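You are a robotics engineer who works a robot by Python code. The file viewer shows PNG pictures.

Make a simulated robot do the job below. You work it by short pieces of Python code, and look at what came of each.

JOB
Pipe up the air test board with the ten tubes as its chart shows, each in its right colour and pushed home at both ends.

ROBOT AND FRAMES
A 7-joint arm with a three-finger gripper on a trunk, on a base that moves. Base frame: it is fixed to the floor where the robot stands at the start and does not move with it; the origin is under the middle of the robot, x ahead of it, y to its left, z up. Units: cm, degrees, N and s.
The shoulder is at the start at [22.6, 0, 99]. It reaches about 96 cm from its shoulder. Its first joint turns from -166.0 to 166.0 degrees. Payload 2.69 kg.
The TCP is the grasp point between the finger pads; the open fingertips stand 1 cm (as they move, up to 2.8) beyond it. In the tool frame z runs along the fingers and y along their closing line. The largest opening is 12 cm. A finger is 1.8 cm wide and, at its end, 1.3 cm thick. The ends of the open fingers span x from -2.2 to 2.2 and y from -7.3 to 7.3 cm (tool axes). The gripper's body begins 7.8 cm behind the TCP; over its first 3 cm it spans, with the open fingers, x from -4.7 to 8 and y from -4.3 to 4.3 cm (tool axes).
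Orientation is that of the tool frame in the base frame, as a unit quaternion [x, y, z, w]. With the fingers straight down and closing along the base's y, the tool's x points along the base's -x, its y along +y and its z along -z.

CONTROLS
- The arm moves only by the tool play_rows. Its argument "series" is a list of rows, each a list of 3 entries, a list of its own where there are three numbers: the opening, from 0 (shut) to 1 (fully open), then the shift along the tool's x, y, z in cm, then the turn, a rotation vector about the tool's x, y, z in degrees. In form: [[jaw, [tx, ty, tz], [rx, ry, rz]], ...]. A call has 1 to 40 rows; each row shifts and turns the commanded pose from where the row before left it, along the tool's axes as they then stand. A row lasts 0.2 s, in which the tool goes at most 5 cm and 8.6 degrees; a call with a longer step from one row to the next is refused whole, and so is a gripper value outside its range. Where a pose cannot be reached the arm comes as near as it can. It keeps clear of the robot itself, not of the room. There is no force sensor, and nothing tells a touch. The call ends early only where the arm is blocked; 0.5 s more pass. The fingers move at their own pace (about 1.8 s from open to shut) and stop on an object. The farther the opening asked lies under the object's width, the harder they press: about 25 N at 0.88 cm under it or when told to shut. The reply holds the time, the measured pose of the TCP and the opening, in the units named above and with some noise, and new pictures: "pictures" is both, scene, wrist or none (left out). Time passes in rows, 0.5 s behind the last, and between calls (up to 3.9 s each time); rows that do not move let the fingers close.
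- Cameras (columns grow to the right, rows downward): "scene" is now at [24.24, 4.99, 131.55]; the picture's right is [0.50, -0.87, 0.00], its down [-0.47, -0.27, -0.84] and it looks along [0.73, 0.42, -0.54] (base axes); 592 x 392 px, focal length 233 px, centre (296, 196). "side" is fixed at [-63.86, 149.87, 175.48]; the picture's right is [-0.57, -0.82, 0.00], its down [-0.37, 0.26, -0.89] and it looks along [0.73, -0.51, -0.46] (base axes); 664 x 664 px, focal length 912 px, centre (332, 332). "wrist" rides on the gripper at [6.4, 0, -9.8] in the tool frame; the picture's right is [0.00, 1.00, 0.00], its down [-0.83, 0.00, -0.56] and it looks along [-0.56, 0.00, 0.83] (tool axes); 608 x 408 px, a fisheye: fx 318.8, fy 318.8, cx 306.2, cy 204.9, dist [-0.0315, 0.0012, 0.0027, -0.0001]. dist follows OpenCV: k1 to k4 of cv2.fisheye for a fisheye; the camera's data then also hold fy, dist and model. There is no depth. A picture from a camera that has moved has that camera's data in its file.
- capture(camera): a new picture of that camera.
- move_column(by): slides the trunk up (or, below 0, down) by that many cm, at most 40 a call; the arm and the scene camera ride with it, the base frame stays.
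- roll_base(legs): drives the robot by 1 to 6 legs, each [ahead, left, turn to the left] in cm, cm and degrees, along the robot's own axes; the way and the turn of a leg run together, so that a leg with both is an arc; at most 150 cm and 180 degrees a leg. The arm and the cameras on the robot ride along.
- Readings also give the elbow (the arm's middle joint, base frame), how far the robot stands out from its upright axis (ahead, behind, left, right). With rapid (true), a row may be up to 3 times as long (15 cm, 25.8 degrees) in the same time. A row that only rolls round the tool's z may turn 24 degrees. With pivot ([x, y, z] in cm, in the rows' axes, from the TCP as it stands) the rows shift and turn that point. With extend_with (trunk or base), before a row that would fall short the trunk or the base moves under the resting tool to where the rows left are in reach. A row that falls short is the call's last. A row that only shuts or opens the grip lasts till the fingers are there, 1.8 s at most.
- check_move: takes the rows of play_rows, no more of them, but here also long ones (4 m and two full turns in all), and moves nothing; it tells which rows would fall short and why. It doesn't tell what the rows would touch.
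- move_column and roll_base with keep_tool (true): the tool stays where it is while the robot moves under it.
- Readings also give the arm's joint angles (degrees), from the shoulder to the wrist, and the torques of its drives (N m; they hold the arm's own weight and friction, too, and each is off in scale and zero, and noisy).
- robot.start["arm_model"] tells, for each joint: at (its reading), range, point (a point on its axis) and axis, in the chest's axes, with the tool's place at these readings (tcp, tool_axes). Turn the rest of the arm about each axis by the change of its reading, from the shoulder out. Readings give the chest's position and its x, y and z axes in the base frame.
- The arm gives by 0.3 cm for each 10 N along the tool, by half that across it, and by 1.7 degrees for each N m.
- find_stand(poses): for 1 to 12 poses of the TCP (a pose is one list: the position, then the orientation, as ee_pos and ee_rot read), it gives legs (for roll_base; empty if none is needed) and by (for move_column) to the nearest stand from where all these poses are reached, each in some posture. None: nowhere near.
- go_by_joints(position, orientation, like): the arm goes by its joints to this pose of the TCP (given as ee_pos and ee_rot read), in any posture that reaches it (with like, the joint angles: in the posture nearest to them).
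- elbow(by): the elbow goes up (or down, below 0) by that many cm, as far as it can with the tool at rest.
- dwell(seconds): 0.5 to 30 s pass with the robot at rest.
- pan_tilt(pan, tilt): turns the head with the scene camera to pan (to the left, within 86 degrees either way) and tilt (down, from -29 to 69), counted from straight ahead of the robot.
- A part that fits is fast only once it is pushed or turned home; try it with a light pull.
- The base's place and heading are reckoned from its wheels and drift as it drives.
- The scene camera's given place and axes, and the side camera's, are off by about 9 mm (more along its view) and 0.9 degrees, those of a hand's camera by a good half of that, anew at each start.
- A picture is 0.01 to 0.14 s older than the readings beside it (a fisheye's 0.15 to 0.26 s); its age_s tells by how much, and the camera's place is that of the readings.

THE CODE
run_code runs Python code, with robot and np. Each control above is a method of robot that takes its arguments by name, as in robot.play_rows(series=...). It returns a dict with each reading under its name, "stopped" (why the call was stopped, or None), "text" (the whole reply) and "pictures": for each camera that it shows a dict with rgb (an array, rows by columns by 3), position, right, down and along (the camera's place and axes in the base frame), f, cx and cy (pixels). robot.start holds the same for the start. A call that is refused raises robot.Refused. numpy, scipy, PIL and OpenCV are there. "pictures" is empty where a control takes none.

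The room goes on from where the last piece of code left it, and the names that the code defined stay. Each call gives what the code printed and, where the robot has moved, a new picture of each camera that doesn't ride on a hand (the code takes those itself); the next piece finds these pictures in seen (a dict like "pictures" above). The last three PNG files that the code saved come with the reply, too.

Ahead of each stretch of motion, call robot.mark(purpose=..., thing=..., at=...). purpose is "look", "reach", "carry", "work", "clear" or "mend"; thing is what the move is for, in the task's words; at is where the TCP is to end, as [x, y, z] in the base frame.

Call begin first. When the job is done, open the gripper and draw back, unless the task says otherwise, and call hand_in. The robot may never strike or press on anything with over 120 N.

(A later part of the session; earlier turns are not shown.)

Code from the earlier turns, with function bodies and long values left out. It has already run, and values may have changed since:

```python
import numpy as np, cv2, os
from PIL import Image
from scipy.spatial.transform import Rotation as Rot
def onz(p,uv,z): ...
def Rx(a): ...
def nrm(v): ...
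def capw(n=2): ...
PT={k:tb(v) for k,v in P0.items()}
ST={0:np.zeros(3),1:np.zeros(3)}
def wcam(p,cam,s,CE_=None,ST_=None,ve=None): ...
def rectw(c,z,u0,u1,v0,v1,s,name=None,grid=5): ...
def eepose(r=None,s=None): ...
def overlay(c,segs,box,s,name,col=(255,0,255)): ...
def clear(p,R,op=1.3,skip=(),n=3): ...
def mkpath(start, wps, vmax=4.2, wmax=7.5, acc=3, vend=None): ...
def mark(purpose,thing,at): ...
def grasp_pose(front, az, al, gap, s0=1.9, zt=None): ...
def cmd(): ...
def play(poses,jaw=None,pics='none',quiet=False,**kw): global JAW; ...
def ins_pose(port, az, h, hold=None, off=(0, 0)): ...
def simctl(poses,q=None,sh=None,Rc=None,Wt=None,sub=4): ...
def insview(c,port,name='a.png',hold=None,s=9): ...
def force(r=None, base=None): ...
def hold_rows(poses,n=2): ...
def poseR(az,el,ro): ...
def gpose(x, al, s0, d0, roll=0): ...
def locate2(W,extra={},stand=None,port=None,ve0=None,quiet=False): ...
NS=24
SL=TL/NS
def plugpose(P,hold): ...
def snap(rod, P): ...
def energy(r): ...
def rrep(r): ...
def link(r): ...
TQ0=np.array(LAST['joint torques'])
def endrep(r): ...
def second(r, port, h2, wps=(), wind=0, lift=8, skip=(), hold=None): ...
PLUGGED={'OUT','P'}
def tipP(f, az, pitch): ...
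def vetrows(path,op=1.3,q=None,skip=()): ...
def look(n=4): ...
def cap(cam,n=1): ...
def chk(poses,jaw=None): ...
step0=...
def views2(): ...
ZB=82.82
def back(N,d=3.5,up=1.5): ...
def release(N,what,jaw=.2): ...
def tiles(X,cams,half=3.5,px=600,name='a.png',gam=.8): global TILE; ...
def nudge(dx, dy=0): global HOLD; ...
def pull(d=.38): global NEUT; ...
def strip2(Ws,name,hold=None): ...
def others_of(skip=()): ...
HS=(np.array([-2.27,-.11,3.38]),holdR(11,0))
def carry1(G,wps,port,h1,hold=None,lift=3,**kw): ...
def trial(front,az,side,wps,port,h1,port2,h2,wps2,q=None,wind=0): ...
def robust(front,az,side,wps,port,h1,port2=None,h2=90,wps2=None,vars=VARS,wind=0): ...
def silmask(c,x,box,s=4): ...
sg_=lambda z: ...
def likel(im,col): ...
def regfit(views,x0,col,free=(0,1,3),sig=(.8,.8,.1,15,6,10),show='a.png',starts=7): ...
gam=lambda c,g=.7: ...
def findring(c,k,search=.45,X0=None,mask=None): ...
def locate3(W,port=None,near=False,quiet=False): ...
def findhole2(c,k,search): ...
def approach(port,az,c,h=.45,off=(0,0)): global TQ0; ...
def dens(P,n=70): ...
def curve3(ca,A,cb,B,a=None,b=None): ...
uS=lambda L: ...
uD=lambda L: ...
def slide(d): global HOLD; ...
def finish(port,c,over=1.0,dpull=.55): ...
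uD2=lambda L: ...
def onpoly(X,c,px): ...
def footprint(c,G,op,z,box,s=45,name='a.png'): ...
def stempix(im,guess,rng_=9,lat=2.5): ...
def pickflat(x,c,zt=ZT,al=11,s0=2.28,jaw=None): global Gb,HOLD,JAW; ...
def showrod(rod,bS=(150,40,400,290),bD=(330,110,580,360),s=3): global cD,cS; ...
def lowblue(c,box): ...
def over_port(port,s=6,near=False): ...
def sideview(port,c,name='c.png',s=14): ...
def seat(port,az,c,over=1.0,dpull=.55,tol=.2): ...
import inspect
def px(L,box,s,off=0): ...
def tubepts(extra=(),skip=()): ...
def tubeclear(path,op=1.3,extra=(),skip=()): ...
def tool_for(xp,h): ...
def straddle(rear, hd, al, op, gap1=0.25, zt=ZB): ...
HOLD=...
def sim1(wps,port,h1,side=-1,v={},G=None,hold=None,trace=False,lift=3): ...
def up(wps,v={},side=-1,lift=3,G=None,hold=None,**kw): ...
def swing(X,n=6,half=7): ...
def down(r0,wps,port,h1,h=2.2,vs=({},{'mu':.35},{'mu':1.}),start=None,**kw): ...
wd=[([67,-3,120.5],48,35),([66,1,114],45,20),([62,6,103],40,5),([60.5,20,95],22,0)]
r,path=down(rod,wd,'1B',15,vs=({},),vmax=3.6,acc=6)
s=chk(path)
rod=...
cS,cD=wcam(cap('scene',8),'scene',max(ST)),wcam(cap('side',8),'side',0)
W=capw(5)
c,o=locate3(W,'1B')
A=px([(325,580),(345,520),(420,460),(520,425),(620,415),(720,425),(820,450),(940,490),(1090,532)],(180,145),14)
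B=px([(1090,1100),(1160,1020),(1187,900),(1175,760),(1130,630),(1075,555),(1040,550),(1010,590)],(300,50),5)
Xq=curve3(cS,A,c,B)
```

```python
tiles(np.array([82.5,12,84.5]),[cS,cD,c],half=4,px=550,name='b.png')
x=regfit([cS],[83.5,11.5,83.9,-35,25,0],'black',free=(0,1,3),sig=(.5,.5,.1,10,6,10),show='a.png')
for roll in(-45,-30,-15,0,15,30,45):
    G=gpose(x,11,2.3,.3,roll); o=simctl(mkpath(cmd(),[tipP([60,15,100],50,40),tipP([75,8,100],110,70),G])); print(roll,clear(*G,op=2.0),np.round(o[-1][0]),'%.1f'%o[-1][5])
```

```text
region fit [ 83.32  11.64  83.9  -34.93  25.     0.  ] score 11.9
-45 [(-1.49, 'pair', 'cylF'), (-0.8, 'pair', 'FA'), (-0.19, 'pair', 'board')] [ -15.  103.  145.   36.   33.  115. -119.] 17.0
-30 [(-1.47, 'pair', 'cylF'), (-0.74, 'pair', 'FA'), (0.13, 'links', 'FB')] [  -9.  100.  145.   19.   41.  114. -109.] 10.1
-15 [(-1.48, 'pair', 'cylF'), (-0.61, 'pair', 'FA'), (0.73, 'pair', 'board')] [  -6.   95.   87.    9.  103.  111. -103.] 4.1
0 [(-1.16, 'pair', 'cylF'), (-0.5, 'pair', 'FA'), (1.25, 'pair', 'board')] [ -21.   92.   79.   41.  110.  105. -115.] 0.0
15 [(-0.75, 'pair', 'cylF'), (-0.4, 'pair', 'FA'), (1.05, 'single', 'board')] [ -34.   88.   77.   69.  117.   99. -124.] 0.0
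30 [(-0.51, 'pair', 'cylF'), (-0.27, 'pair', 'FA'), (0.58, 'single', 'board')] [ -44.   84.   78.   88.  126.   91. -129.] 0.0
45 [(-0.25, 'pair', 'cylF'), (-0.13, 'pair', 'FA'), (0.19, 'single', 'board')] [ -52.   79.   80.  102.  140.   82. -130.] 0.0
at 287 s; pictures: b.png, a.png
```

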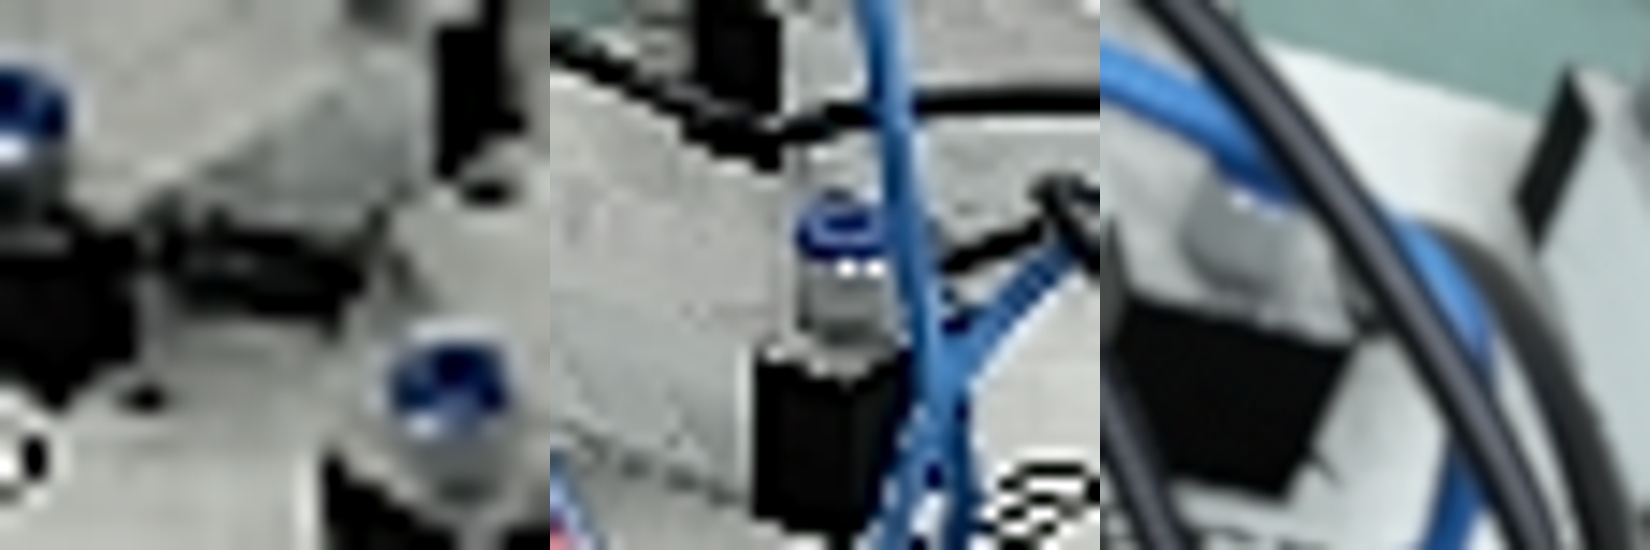

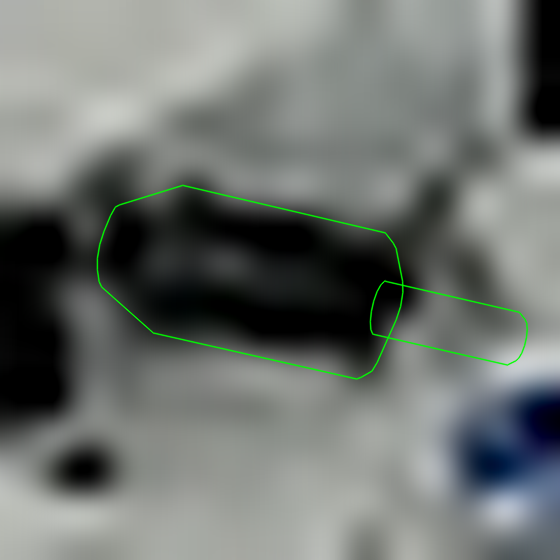

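```python
sideview('1B',c); insview(gam(c),'1B','a.png',s=6)
```

```text
tip rel 1B [-0.2   0.14  2.06] axis [-0. -0. -1.]
at 287 s; pictures: c.png, a.png
```

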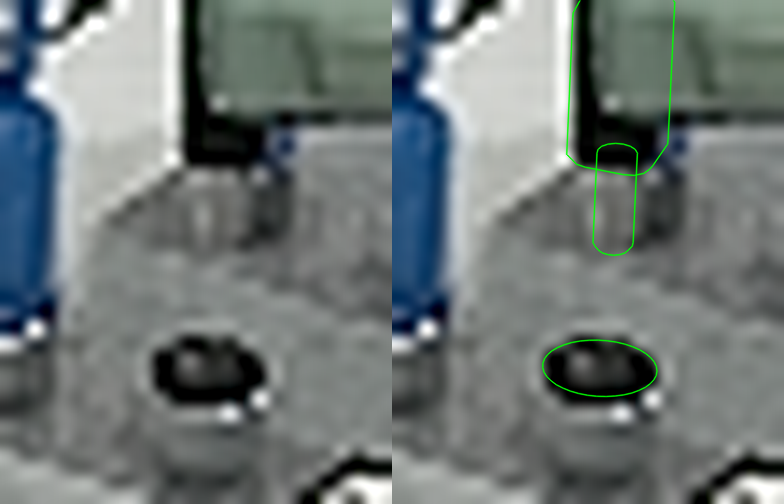

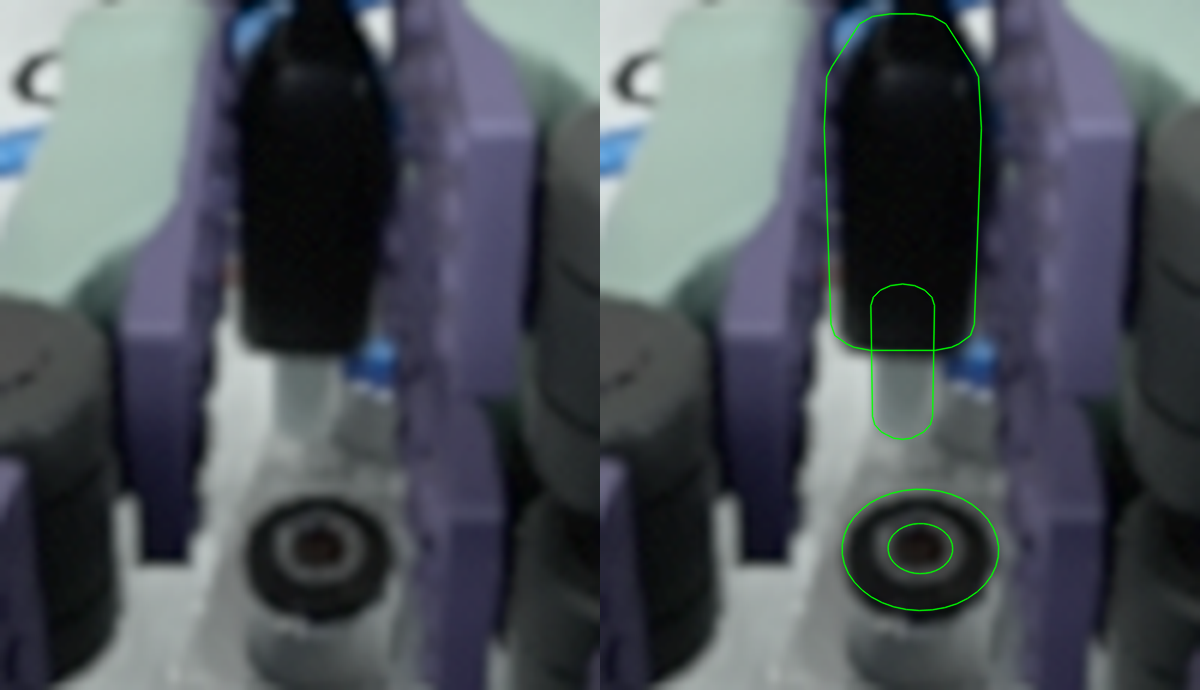

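```python
nudge(.5); slide(.12); mark('work','black tube end in port 1B',ins_pose('1B',15,-1.5)[0]); W,c=seat('1B',15,c,over=1.1,dpull=.33)
```

```text
HOLD [-2.24 -0.11  3.27]
home clearance [(0.07, 'pair', '1B'), (1.25, 'pair', 'valve1'), (2.14, 'pair', '1Aplug')]
  1B ncc 0.86 [0.03 0.  ]
seen ['AIR', '2A', '4A', '1B'] corr [-0.17  0.12 -0.15  0.01 -0.2   0.07] res 0.25
tip rel 1B [-0.04 -0.09  0.52] axis [ 0.    0.01 -1.  ]
entered: F [-2.14 -0.18  3.18]
pushed: F [-2.65  0.22 18.76] ee z 89.76 err [-0.    0.02  1.07]
tip rel [ 0.09  0.02 -1.47]
pull: up 1.32 F [-3.97  0.13 -1.36] ee z 89.95
at 292 s; pictures: scene, side, a.png, b.png
```

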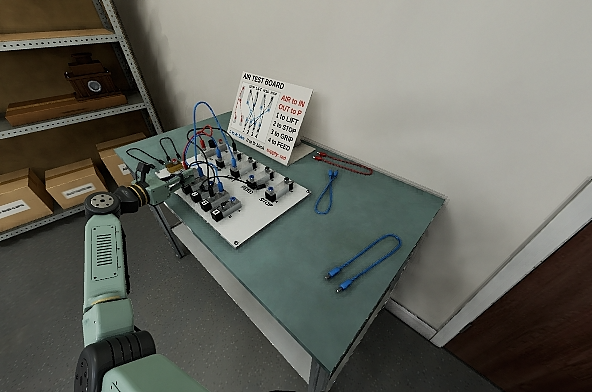

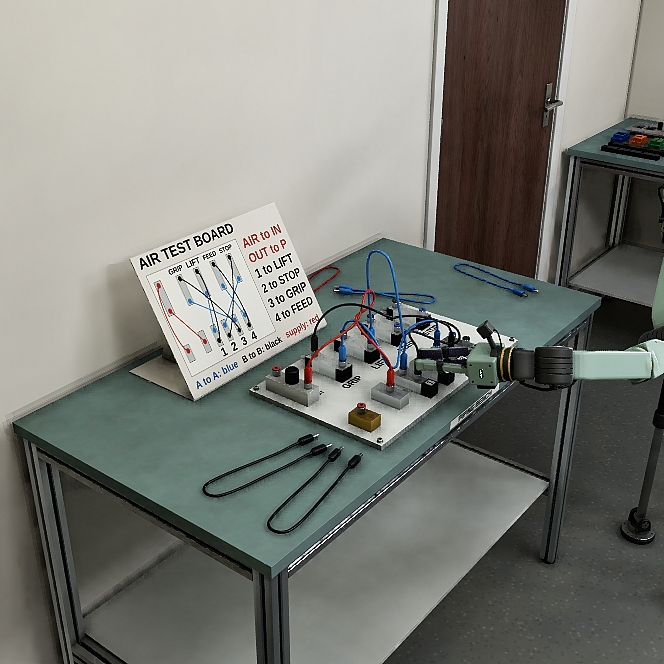

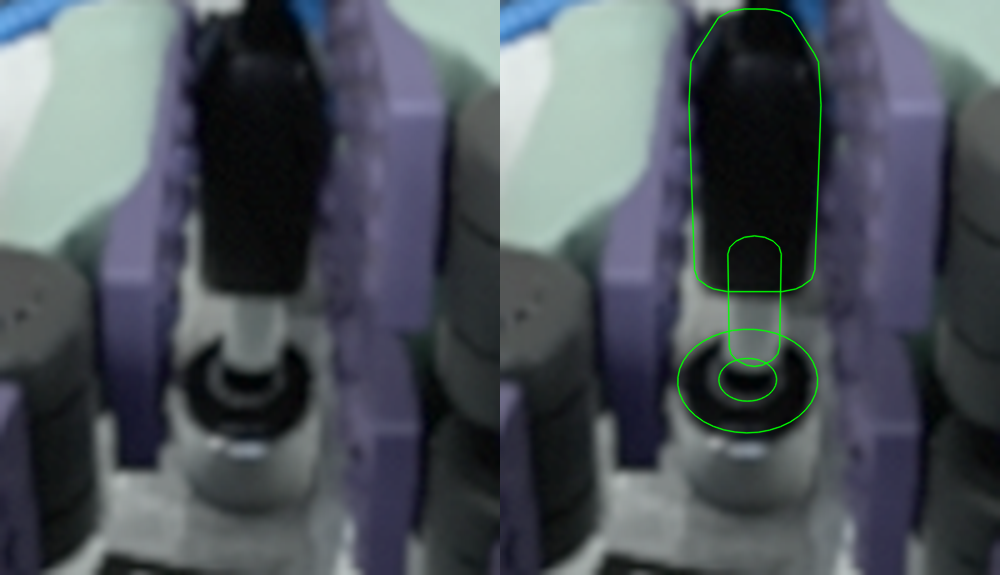

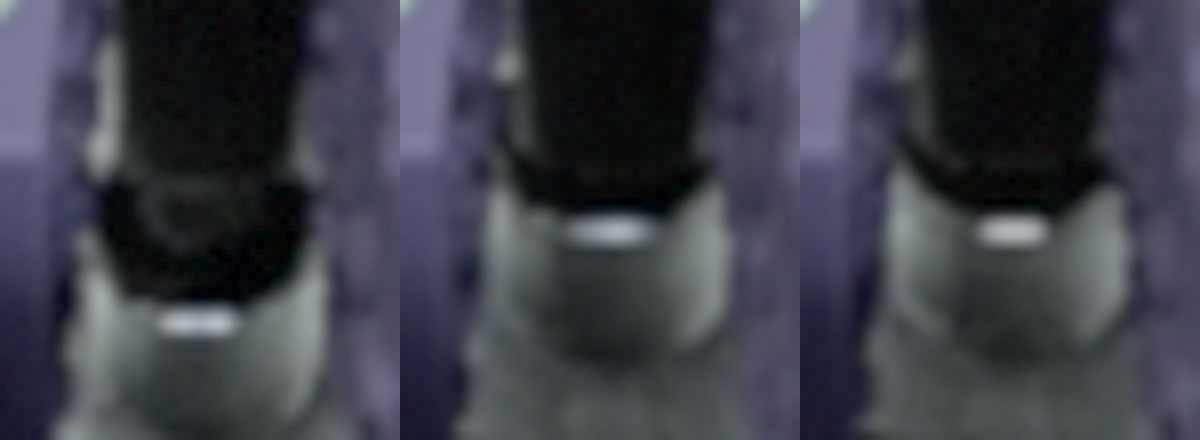

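```python
W1=capw(2); C=cmd(); play(hold_rows([(C[0]+[0,0,.3],C[1])],1),quiet=True); print(force(base=TQ0),eepose()[0]); W2=capw(2); strip2([W1,W2],'b.png'); NEUT=(NEUT[0]+[0,0,.15],NEUT[1])
cS,cD=wcam(cap('scene',8),'scene',max(ST)),wcam(cap('side',8),'side',0); W=capw(4); c,o=locate2(W)
Image.fromarray(overlay(gam(cS),[],(180,145,290,215),14,None)).save('a.png'); Image.fromarray(overlay(gam(c),[],(300,0,608,260),5,None)).save('c.png')
```

```text
[-3.55 -0.47 -4.57] [63.46 28.55 89.97]
seen ['AIR', '2A', '4A'] corr [-0.05  0.1  -0.16  0.02 -0.34  0.28] res 0.25
at 293 s; pictures: scene, side, b.png, a.png, c.png
```

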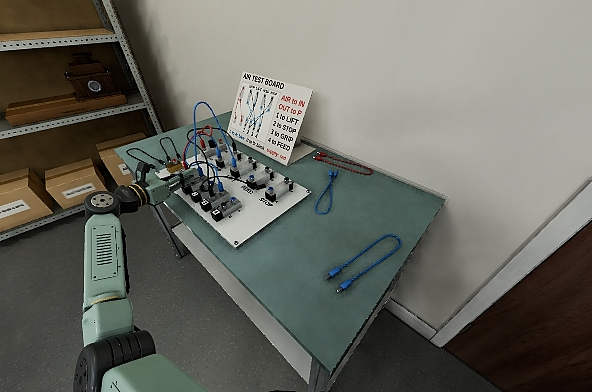

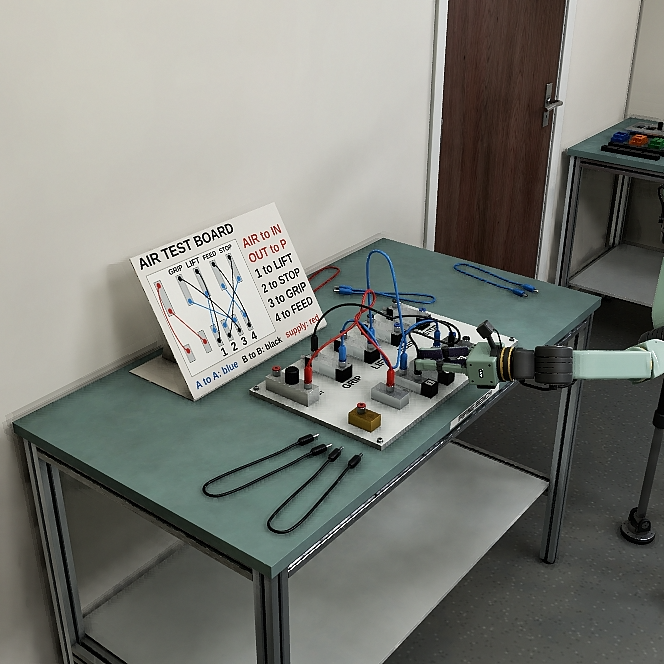

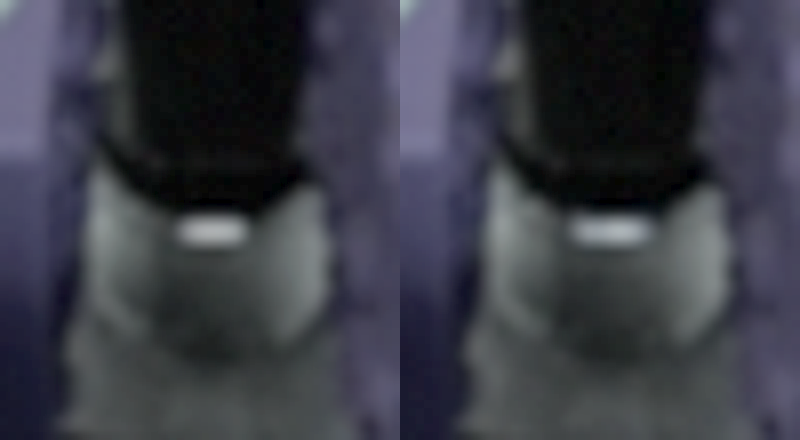

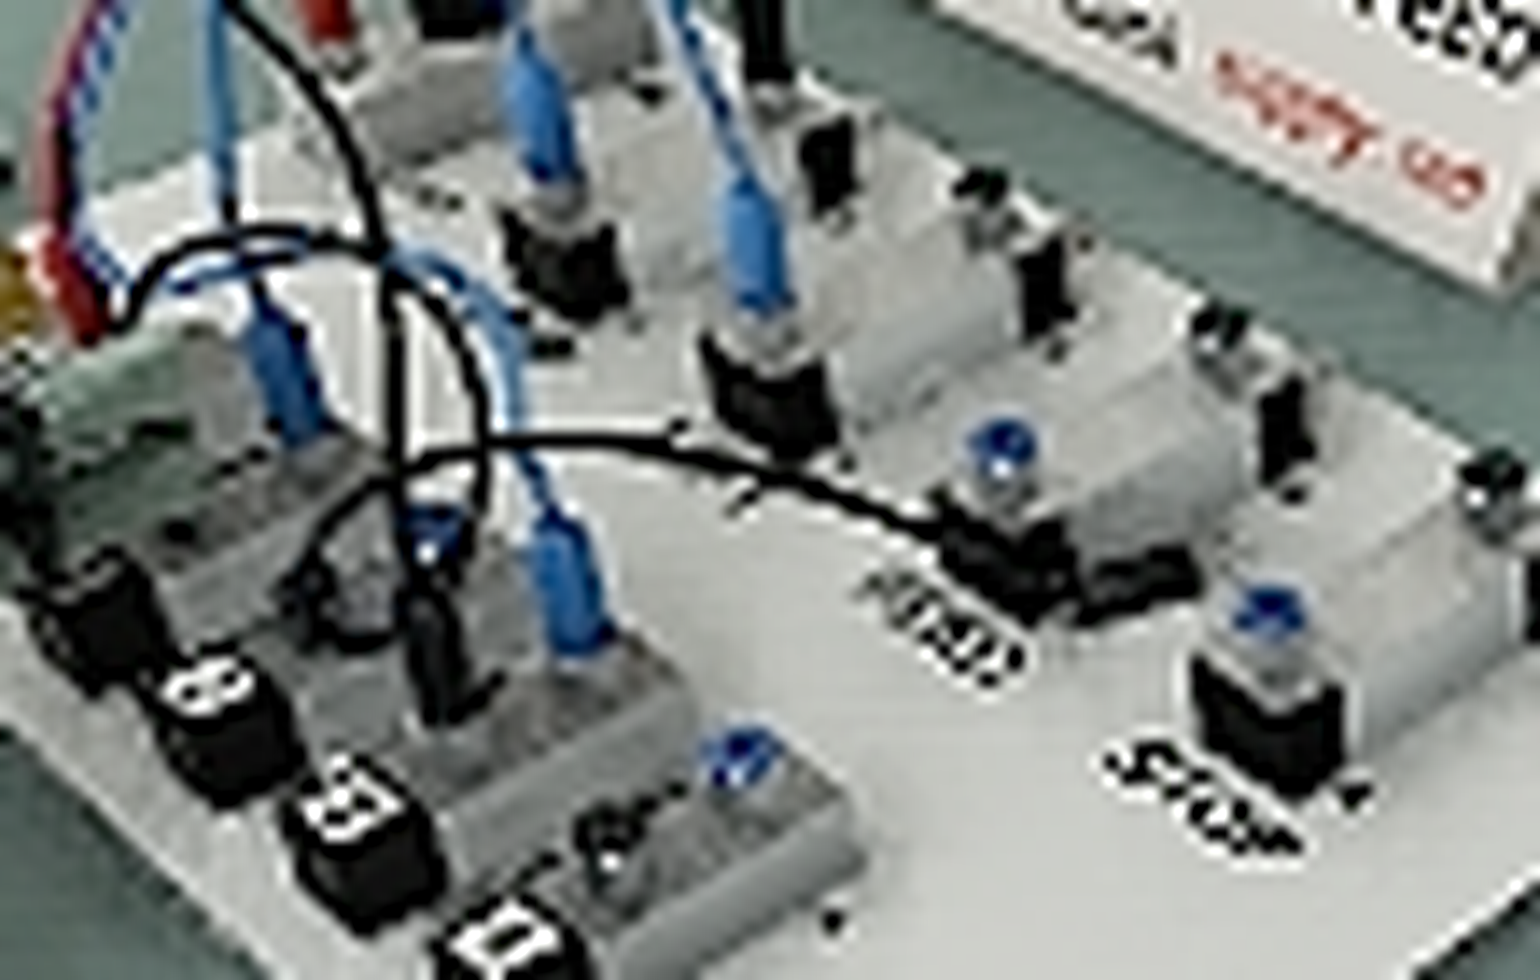

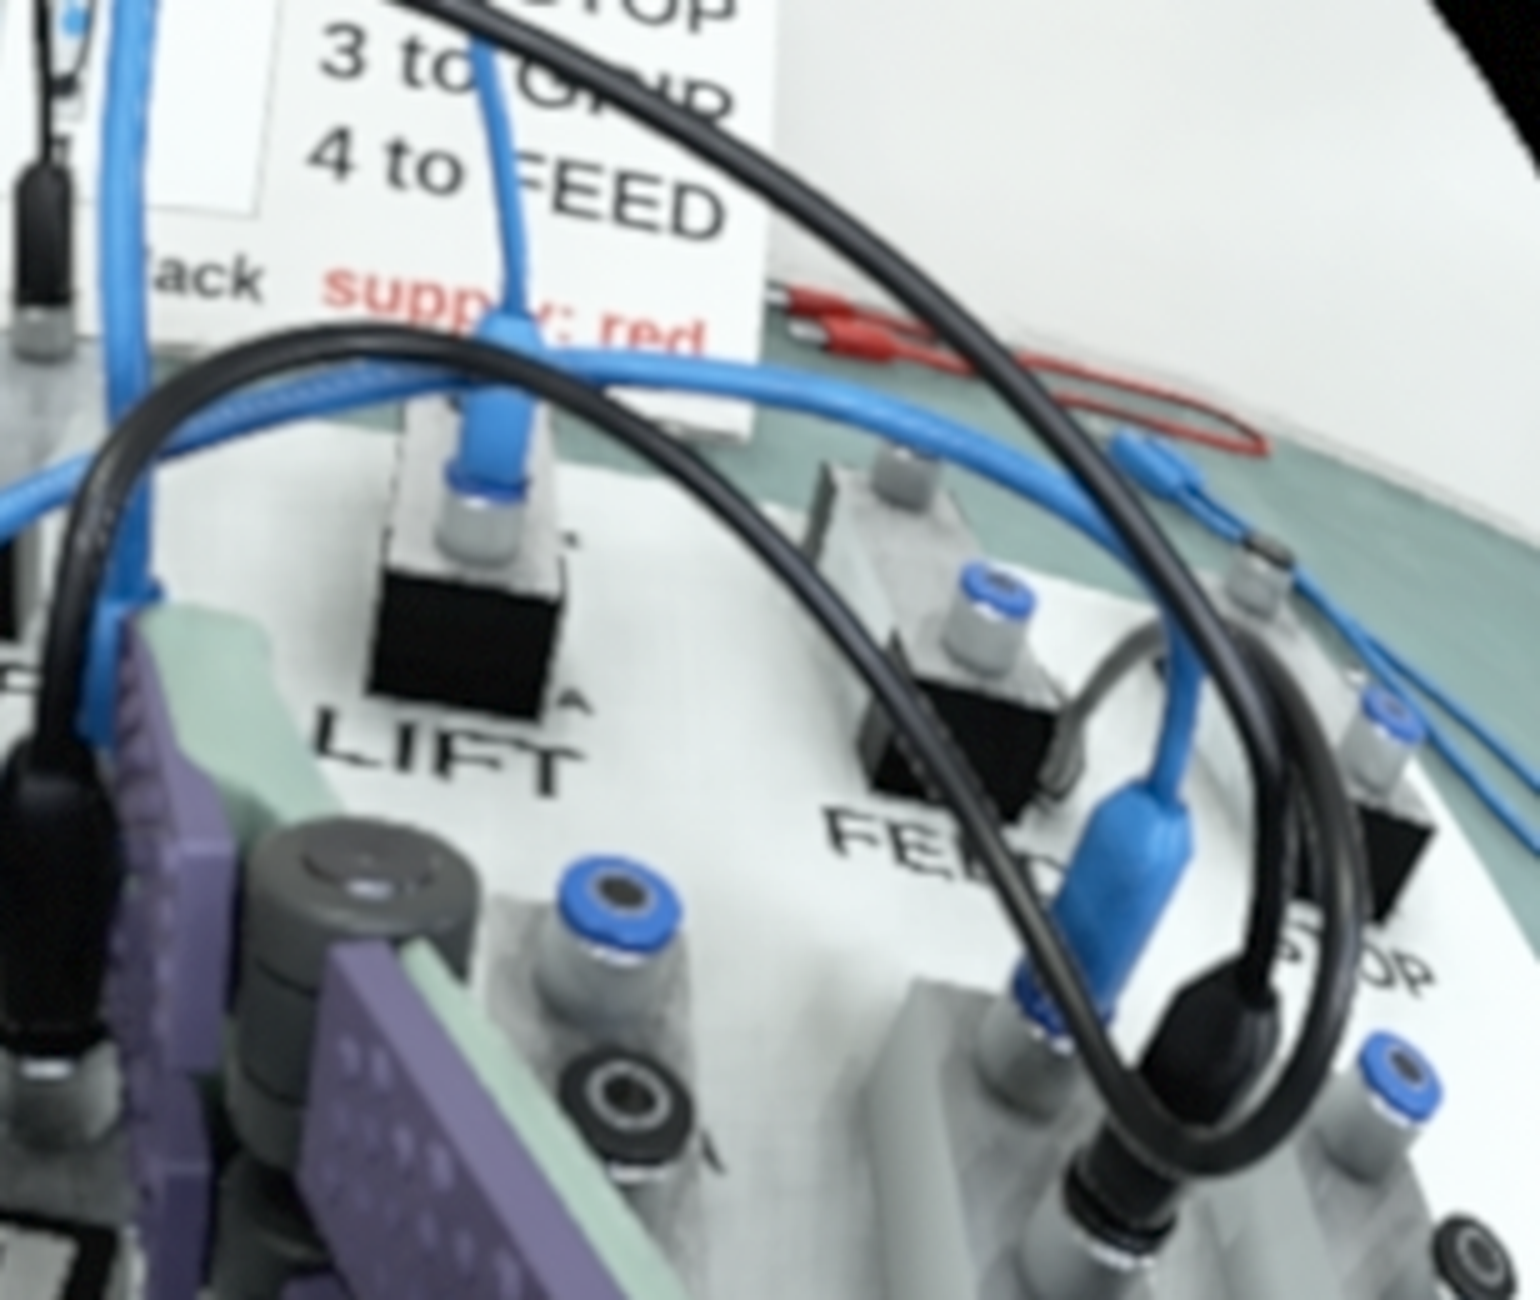

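```python
PLUGGED.add('1B')
A=px([(120,320),(160,262),(260,235),(370,255),(450,320),(482,420),(475,520),(440,600),(380,640),(325,635),(305,590),(330,520),(420,465),(540,440),(660,448),(800,485),(940,535),(1070,598)],(180,145),14)
B=px([(55,730),(75,550),(130,430),(250,362),(380,338),(520,370),(680,470),(850,650),(980,860),(1090,1060),(1150,1135),(1215,1160),(1290,1100),(1350,960),(1340,800),(1290,680),(1220,625),(1160,628),(1100,680),(1060,740),(1052,770)],(300,0),5)
Xq=curve3(cS,A,c,B,'1B'); print(np.round(Xq,1).tolist())
x=regfit([cS],[82.9,12.6,ZB+.62,-10,0,0],'black',sig=(.4,.3,.1,6,6,10),show='a.png'); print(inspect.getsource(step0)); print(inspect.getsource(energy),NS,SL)
```

```text
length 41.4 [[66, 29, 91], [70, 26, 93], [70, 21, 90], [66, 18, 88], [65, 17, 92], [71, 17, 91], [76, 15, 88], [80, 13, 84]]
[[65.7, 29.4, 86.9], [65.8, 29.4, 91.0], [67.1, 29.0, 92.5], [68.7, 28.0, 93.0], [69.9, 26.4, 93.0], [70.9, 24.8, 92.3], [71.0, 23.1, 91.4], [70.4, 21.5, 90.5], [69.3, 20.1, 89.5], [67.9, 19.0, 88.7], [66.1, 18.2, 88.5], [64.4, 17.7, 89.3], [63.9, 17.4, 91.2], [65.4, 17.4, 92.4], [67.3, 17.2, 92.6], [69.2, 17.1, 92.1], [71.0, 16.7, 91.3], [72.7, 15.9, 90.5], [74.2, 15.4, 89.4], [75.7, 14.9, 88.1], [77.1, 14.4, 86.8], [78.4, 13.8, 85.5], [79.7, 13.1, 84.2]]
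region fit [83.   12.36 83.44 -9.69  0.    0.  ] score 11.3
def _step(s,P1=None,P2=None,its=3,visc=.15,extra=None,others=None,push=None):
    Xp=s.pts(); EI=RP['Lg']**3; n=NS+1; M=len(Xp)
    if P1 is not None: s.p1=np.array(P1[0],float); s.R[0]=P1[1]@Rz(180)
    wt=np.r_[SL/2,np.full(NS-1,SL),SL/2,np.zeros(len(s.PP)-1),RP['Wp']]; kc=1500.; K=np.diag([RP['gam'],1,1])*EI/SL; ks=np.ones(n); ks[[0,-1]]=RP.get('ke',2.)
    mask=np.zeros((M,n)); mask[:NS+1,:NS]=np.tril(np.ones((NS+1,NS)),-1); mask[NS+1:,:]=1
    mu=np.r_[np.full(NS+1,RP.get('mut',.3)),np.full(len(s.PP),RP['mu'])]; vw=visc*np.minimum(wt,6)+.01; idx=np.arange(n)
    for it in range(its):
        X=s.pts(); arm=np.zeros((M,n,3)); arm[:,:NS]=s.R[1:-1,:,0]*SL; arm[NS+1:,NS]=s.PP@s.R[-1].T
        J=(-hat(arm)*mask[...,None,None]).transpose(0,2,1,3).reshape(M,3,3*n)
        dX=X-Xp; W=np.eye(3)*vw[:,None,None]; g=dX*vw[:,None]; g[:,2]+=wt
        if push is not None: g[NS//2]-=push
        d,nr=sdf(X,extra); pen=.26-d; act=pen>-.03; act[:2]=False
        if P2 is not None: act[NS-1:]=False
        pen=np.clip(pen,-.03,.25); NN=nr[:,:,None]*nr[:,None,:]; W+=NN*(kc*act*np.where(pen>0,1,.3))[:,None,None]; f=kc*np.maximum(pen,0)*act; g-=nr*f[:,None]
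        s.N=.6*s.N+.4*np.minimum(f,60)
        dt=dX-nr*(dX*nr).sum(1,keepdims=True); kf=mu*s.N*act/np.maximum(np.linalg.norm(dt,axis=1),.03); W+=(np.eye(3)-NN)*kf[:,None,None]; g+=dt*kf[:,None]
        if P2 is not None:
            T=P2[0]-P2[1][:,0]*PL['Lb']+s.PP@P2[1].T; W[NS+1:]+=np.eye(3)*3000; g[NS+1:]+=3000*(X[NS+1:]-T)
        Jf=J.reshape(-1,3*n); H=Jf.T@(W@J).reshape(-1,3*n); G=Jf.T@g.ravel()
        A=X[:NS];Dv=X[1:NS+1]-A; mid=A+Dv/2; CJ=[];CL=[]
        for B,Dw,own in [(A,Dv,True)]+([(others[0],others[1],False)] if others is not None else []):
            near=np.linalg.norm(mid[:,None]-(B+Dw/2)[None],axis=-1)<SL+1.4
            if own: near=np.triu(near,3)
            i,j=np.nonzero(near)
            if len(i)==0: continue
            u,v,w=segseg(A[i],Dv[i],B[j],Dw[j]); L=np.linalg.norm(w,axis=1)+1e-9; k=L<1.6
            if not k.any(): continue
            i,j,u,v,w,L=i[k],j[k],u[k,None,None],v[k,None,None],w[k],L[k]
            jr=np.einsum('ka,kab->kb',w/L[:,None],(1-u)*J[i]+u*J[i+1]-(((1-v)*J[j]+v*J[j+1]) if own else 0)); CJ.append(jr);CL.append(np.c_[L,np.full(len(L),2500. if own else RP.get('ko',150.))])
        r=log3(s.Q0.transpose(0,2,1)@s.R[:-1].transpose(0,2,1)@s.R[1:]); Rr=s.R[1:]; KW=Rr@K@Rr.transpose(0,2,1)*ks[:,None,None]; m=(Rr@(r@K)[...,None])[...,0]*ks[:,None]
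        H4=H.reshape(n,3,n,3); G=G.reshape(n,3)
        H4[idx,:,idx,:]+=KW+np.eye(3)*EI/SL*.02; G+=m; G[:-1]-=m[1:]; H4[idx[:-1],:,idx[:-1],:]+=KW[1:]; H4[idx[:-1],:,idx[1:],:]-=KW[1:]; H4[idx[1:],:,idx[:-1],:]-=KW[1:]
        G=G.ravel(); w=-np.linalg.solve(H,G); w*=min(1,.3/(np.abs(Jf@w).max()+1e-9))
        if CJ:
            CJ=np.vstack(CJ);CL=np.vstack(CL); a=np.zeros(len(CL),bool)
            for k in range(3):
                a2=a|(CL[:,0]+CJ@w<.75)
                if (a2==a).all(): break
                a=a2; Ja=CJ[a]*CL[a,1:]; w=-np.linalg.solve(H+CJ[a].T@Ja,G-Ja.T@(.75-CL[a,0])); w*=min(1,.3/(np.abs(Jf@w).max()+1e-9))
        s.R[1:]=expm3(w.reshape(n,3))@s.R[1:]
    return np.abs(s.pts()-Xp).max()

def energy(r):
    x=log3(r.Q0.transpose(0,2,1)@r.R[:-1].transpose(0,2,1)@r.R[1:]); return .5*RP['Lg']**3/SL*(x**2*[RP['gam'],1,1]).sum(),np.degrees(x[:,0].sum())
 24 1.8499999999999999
at 293 s; pictures: a.png
```

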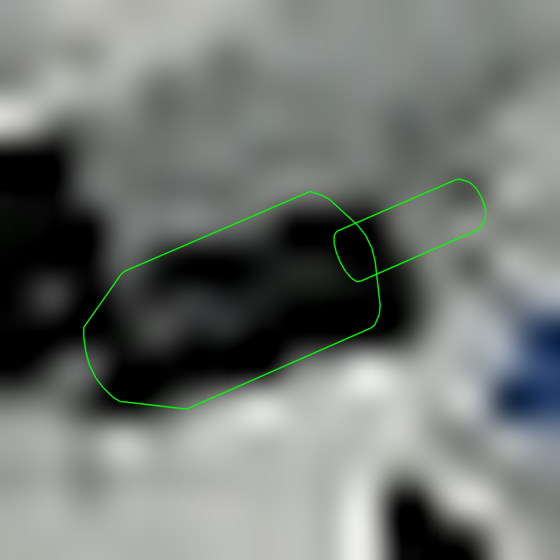

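```python
def fromcurve(r0,X,Pend):
    # rod with r0's rest shape laid along the polyline X (from the first plug's rear to the free plug's rear)
    X=dens(X,400); L=np.r_[0,np.cumsum(np.linalg.norm(np.diff(X,axis=0),axis=1))]; Y=np.array([np.interp(np.linspace(0,L[-1],NS+1),L,X[:,j]) for j in range(3)]).T; T=np.vstack([np.diff(Y,axis=0),Pend[1][:,0]]); T/=np.linalg.norm(T,axis=1,keepdims=True)
    R=[r0.R[0]]
    for t in T:
        a=R[-1][:,0]; ax=np.cross(a,t); R.append(Rot.from_rotvec(nrm(ax+1e-9)*np.arctan2(np.linalg.norm(ax),a@t)).as_matrix()@R[-1])
    R=np.array(R); out=[]
    for th in range(-270,271,15):
        r=r0.copy(); r.log=[]; r.R=np.array([Ri@Rx(th*min(1,i/12)) for i,Ri in enumerate(R)]); out.append((energy(r)[0],th,r))
    print('length %.1f'%L[-1],[(th,round(e)) for e,th,_ in out[::3]]); e,th,r=min(out,key=lambda o:o[0]); return r
Rp=poseR(x[3],0,0); rear=x[:3]-Rp[:,0]*2.85
Xc=np.vstack([PT['1B']+[0,0,2.85],Xq[1:],rear]); Xc[12:17,1]-=[.3,.9,.8,.8,.5]; Xc[10,1]+=.3
rk=fromcurve(rod,Xc,(x[:3],Rp)); print(link(rk)); K=snap(rk,(x[:3],Rp)); rk.follow([(x[:3],Rp@K)],2,settle=30,others=others_of()); rk.follow([plugpose(ins_pose('1B',15,-1.5),HOLD)],others=others_of(),settle=10); print(link(rk),endrep(rk),np.round(rk.pts()[:NS+1:2]).astype(int).tolist())
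for w2 in ([([79,9,100],None,55),([80,14,108],None,20),([86,20,108],90,0),([87.3,24,98],90,0)],[([80,8,94],None,50),([86,15,96],90,10)]):
    f=second(rk,'LB',90,w2,hold=HS); print(link(f),rrep(f),np.round(f.pts()[:NS+1:3]).astype(int).tolist())
```

```text
length 43.9 [(-270, 4665), (-225, 3492), (-180, 2106), (-135, 1179), (-90, 1126), (-45, 1922), (0, 3118), (45, 4033), (90, 4148), (135, 3460), (180, 2470), (225, 1832), (270, 1984)]
(-204, -103)
(-218, -120) free end front [83.3 12.2 83.4] az -9 el 13 [[66, 29, 90], [67, 28, 93], [69, 25, 93], [69, 22, 91], [68, 20, 88], [66, 18, 86], [62, 17, 87], [64, 17, 90], [67, 16, 90], [71, 15, 89], [74, 14, 87], [77, 14, 86], [81, 13, 84]]
(-252, 35) apex [68. 22. 96.] minz 93.2 E 524 tw 53 [[66, 29, 90], [68, 29, 95], [72, 27, 96], [72, 22, 94], [68, 22, 96], [73, 23, 97], [78, 24, 95], [83, 25, 93], [87, 25, 90]]
(-149, -63) apex [67. 17. 94.] minz 89.7 E 920 tw -45 [[66, 29, 90], [69, 28, 93], [70, 23, 91], [67, 20, 90], [67, 17, 94], [72, 19, 93], [77, 22, 93], [82, 24, 92], [87, 25, 90]]
at 293 s; pictures: none, as the robot has not moved
```

```python
N=NEUT; S1=tipP([76.0,14.8,84.3],160,97); preS=(S1[0]-S1[1][:,2]*8,S1[1])
path=mkpath(N,[back(N,4),tipP([58.5,20,94],35,25),tipP([62,9,97],80,58),tipP([71,9,97],130,85),preS],wmax=7.8); o=vetrows(path,2.6); tubeclear(path,2.6,[Xc]); print(chk(path))
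S2=tipP([76.6,11.2,83.9],158,99); S3=grasp_pose([82.6,9.6,0],-22,11,.03,2.3,ZB)
p2=mkpath(preS,[S1,S2,S3],vmax=2); vetrows(p2,2.4,o[-1][0]); tubeclear(p2,2.4); print(clear(*S1,op=2.6),clear(*S3,op=2.2))
```

```text
end q [ -38.   94.   67.   50.   96.  106. -126.] psi 109 min margin 0.1 max step 16 arm (14.3, 'table') err 0.01
  rows 26 hand ((0.55, 'single', '1Bplug'), 0) psi [141, 137, 129, 119, 111, 104, 102, 106, 109]
  tubes {'R1': (10.4, 2, 'single'), 'GA': (3.5, 25, 'pair'), 'GB': (5.4, 25, 'links'), 'LA': (8.3, 2, 'pair'), 'x0': (2.0, 25, 'pair')}
every row is in reach
  end q [ -39.   84.   69.   62.   98.   98. -133.] psi 111 min margin 9.5 max step 6 arm (13.4, '3Aplug') err 0.01
  rows 11 hand ((-0.01, 'pair', 'cylF'), 5) psi [109, 109, 109, 109, 109, 110, 110, 111, 111, 111, 111]
  tubes {'R1': (11.2, 2, 'box'), 'GA': (2.0, 5, 'cam'), 'GB': (0.4, 5, 'cam'), 'LA': (7.3, 4, 'links')}
[(0.09, 'pair', 'cylF'), (0.78, 'pair', 'FA'), (1.21, 'pair', 'board')] [(0.03, 'pair', 'board'), (0.22, 'pair', 'cylF'), (0.75, 'links', 'FA')]
at 293 s; pictures: scene, side
```

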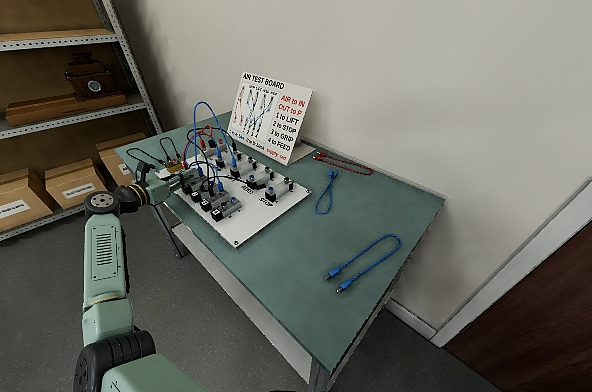

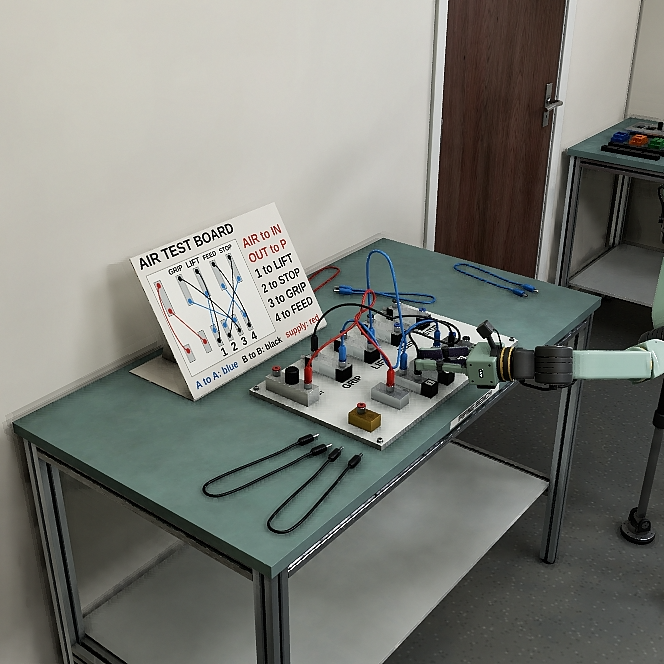

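```python
S1=tipP([75.3,15.0,85.0],160,92); preS=(S1[0]-S1[1][:,2]*7.5,S1[1])
path=mkpath(N,[back(N,4),tipP([58.5,20,94],35,25),tipP([62,9,97],80,58),tipP([71,9,97],130,84),preS],wmax=7.8); s=chk(path); print(s)
if s.startswith('every'):
    release(N,'black tube end in port 1B',.21); mark('reach','free end of the black tube from 1B',S3[0]); play(hold_rows(path),.21)
    W,c=look(3); c,o=locate2(W); Image.fromarray(W['rgb']).save('b.png'); footprint(c,S1,2.5,88,(70,88,5,20),s=55)
```

```text
every row is in reach
t 299.0 tcp [75.09 15.27 95.52] err [ 0.14  0.06 -0.12] rot err [-0.03 -0.06  0.18] open 2.54 
   q [-36.5, 101.6, 83.4, 46.6, 84.3, 101.5, -125.0] psi 91 cz 103.45 tq [-0.87, 23.76, -7.78, 0.97, 0.09, -0.11, -0.08]
seen ['4A'] corr [ 0.12 -0.23 -0.04  0.09  0.05  0.05] res 0.09
at 299 s; pictures: scene, side, b.png, a.png
```

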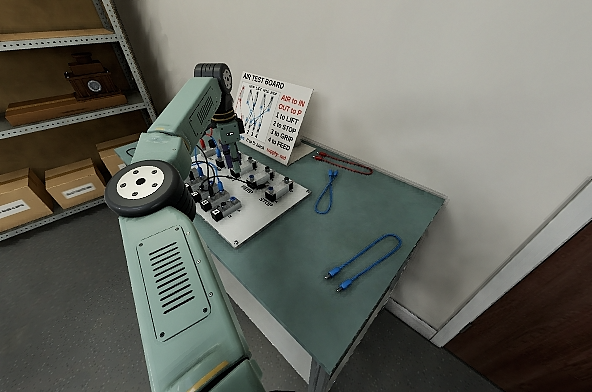

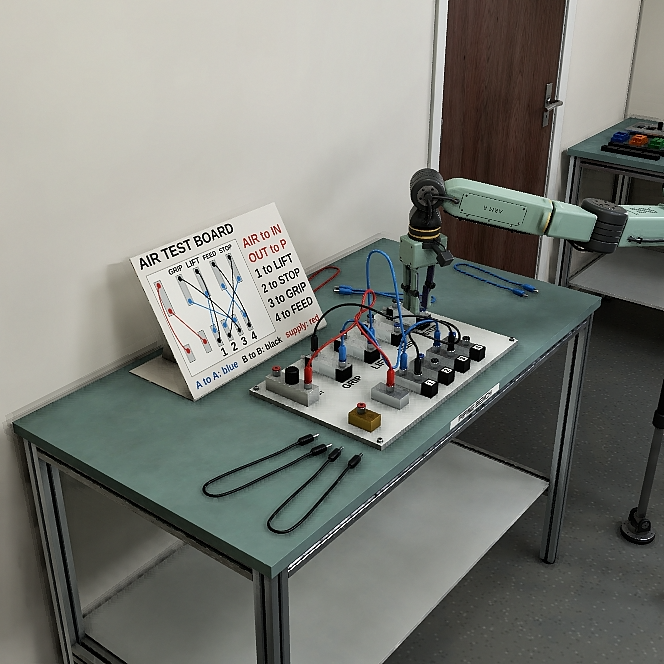

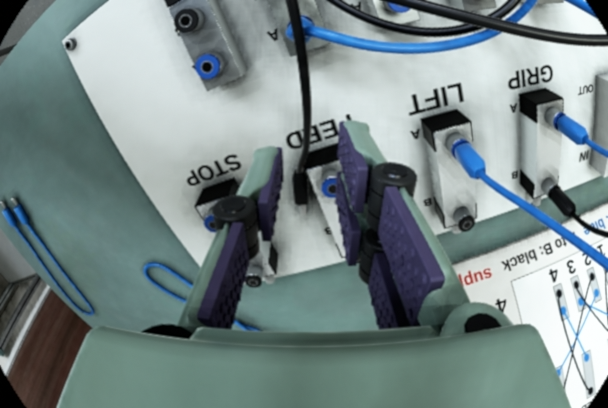

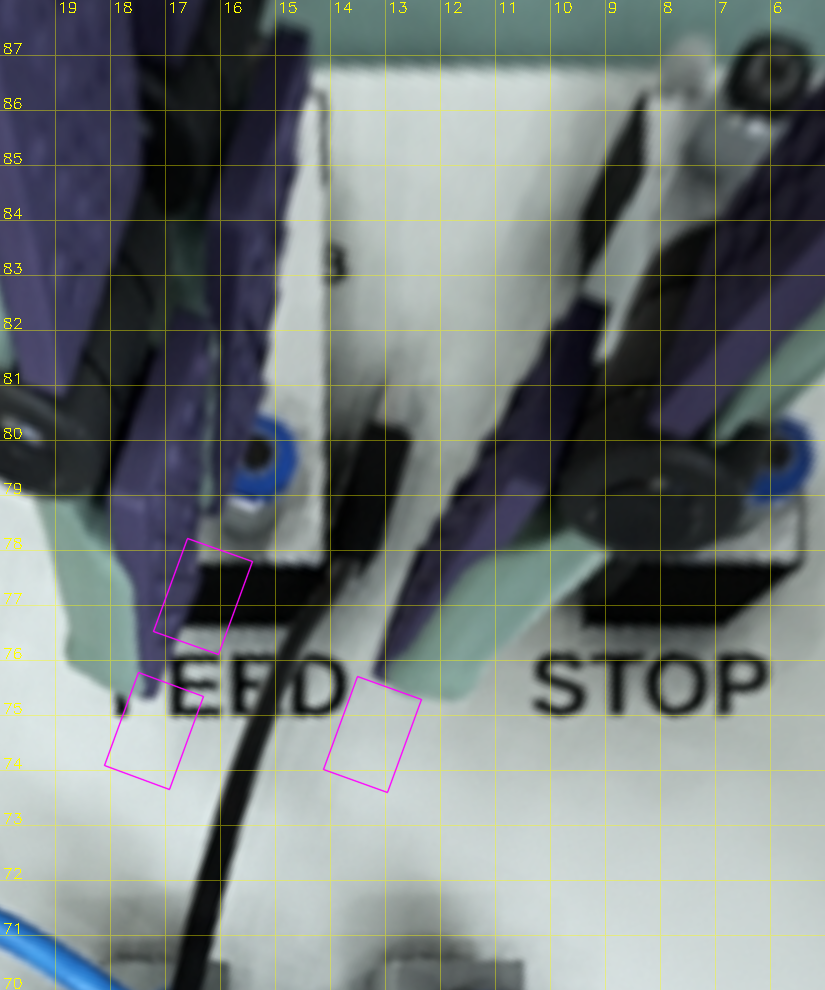

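```python
x=regfit([c],[83.,12.4,ZB+.62,-14,0,0],'black',sig=(.5,.3,.1,6,6,10),show=None)
S2=tipP([76.4,11.5,83.9],160,98); path=mkpath(cmd(),[S1,tipP([75.4,13.2,84.5],160,95),S2],vmax=2.2,vend=5); vetrows(path,2.5)
play(hold_rows(path),.21); W,c=look(3); c,o=locate2(W); Image.fromarray(W['rgb']).save('b.png'); cS,cD=views2(); tiles(np.array([81,10.5,84.]),[c,cS,cD],half=4.5,px=550,name='a.png')
```

```text
region fit [ 82.91  12.16  83.44 -11.02   0.     0.  ] score 38.6
  end q [ -45.   93.   83.   65.   85.   92. -134.] psi 94 min margin 13.9 max step 6 arm (14.7, '3Aplug') err 0.01
  rows 9 hand ((0.33, 'pair', 'cylF'), 6) psi [91, 91, 91, 91, 91, 93, 94, 94, 94]
t 301.3 tcp [75.78 12.02 86.99] err [-0.2   0.29 -0.03] rot err [-0.16  0.32 -0.5 ] open 2.54 
   q [-44.9, 93.2, 83.5, 64.9, 84.4, 91.9, -134.6] psi 94 cz 103.46 tq [3.68, 20.84, -10.8, 2.85, -1.32, -1.36, -0.04]
seen ['4A'] corr [ 0.23 -0.26 -0.03  0.05  0.04  0.04] res 0.05
at 301 s; pictures: scene, side, b.png, a.png
```

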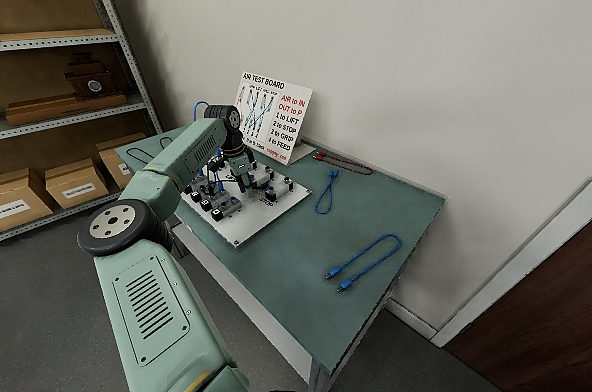

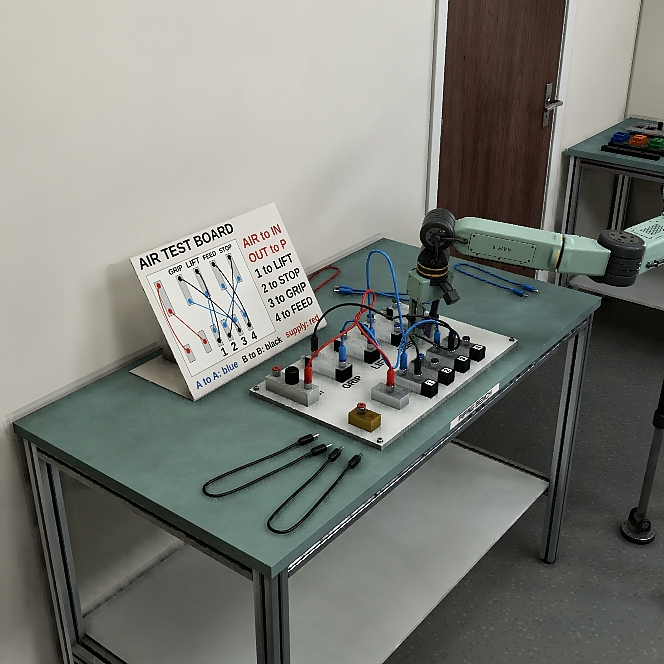

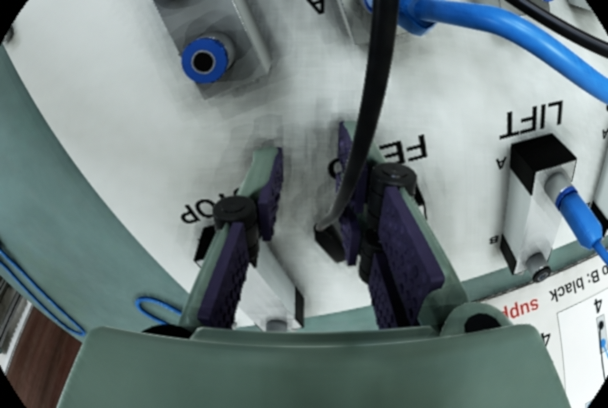

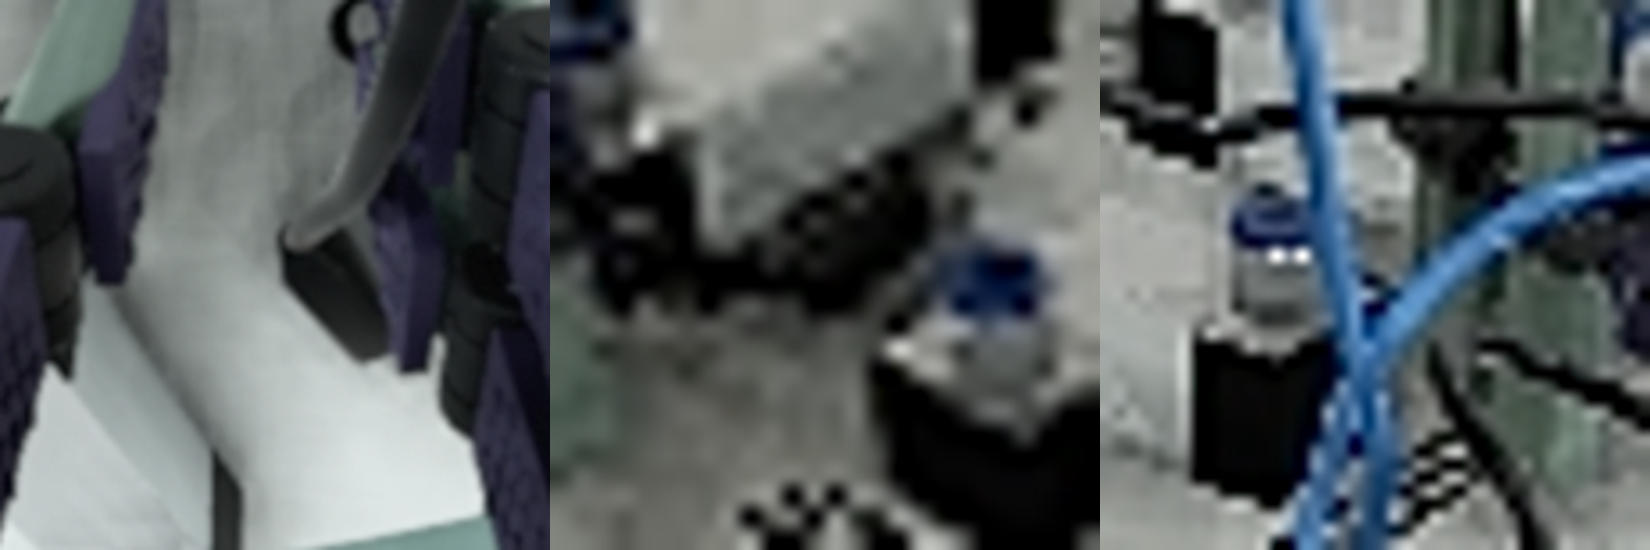

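```python
print('side load',force(base=np.array([-.87,21.3,-10.2,.8,.0,-.1,-.1])))
C=cmd(); L0=tipP([76.0,12.2,83.9],162,98); L1=tipP([77.2,11.2,87.3],165,98)
mark('mend','free end of the black tube from 1B',L1[0]); play([L0,L0],[.14,0]); play(hold_rows(mkpath(L0,[tipP([76.1,11.8,85.6],163,98),L1],vmax=1.5)),0)
W,c=look(3); c,o=locate2(W); Image.fromarray(W['rgb']).save('b.png'); cS,cD=views2(); tiles(np.array([81,10.5,85.]),[c,cS,cD],half=4.5,px=550,name='a.png')
```

```text
side load [-2.65  6.47  1.15]
t 302.3 tcp [75.77 12.45 86.98] err [ 0.19  0.03 -0.04] rot err [ 0.01  0.2  -0.  ] open 0.28 
   q [-45.0, 93.2, 83.6, 64.0, 84.4, 91.7, -135.0] psi 94 cz 103.45 tq [-1.26, 21.5, -10.02, 1.39, -0.07, -0.08, -0.18]
t 304.1 tcp [76.81 11.58 90.32] err [ 0.04  0.19 -0.1 ] rot err [-0.    0.2   0.24] open 0.28 
   q [-43.7, 95.9, 82.3, 63.8, 82.9, 93.5, -139.5] psi 93 cz 103.45 tq [-0.53, 22.24, -9.94, 0.75, -0.19, -0.21, -0.1]
seen ['FA'] corr [ 0.23 -0.27 -0.05  0.08  0.08 -0.02] res 0.08
at 304 s; pictures: scene, side, b.png, a.png
```

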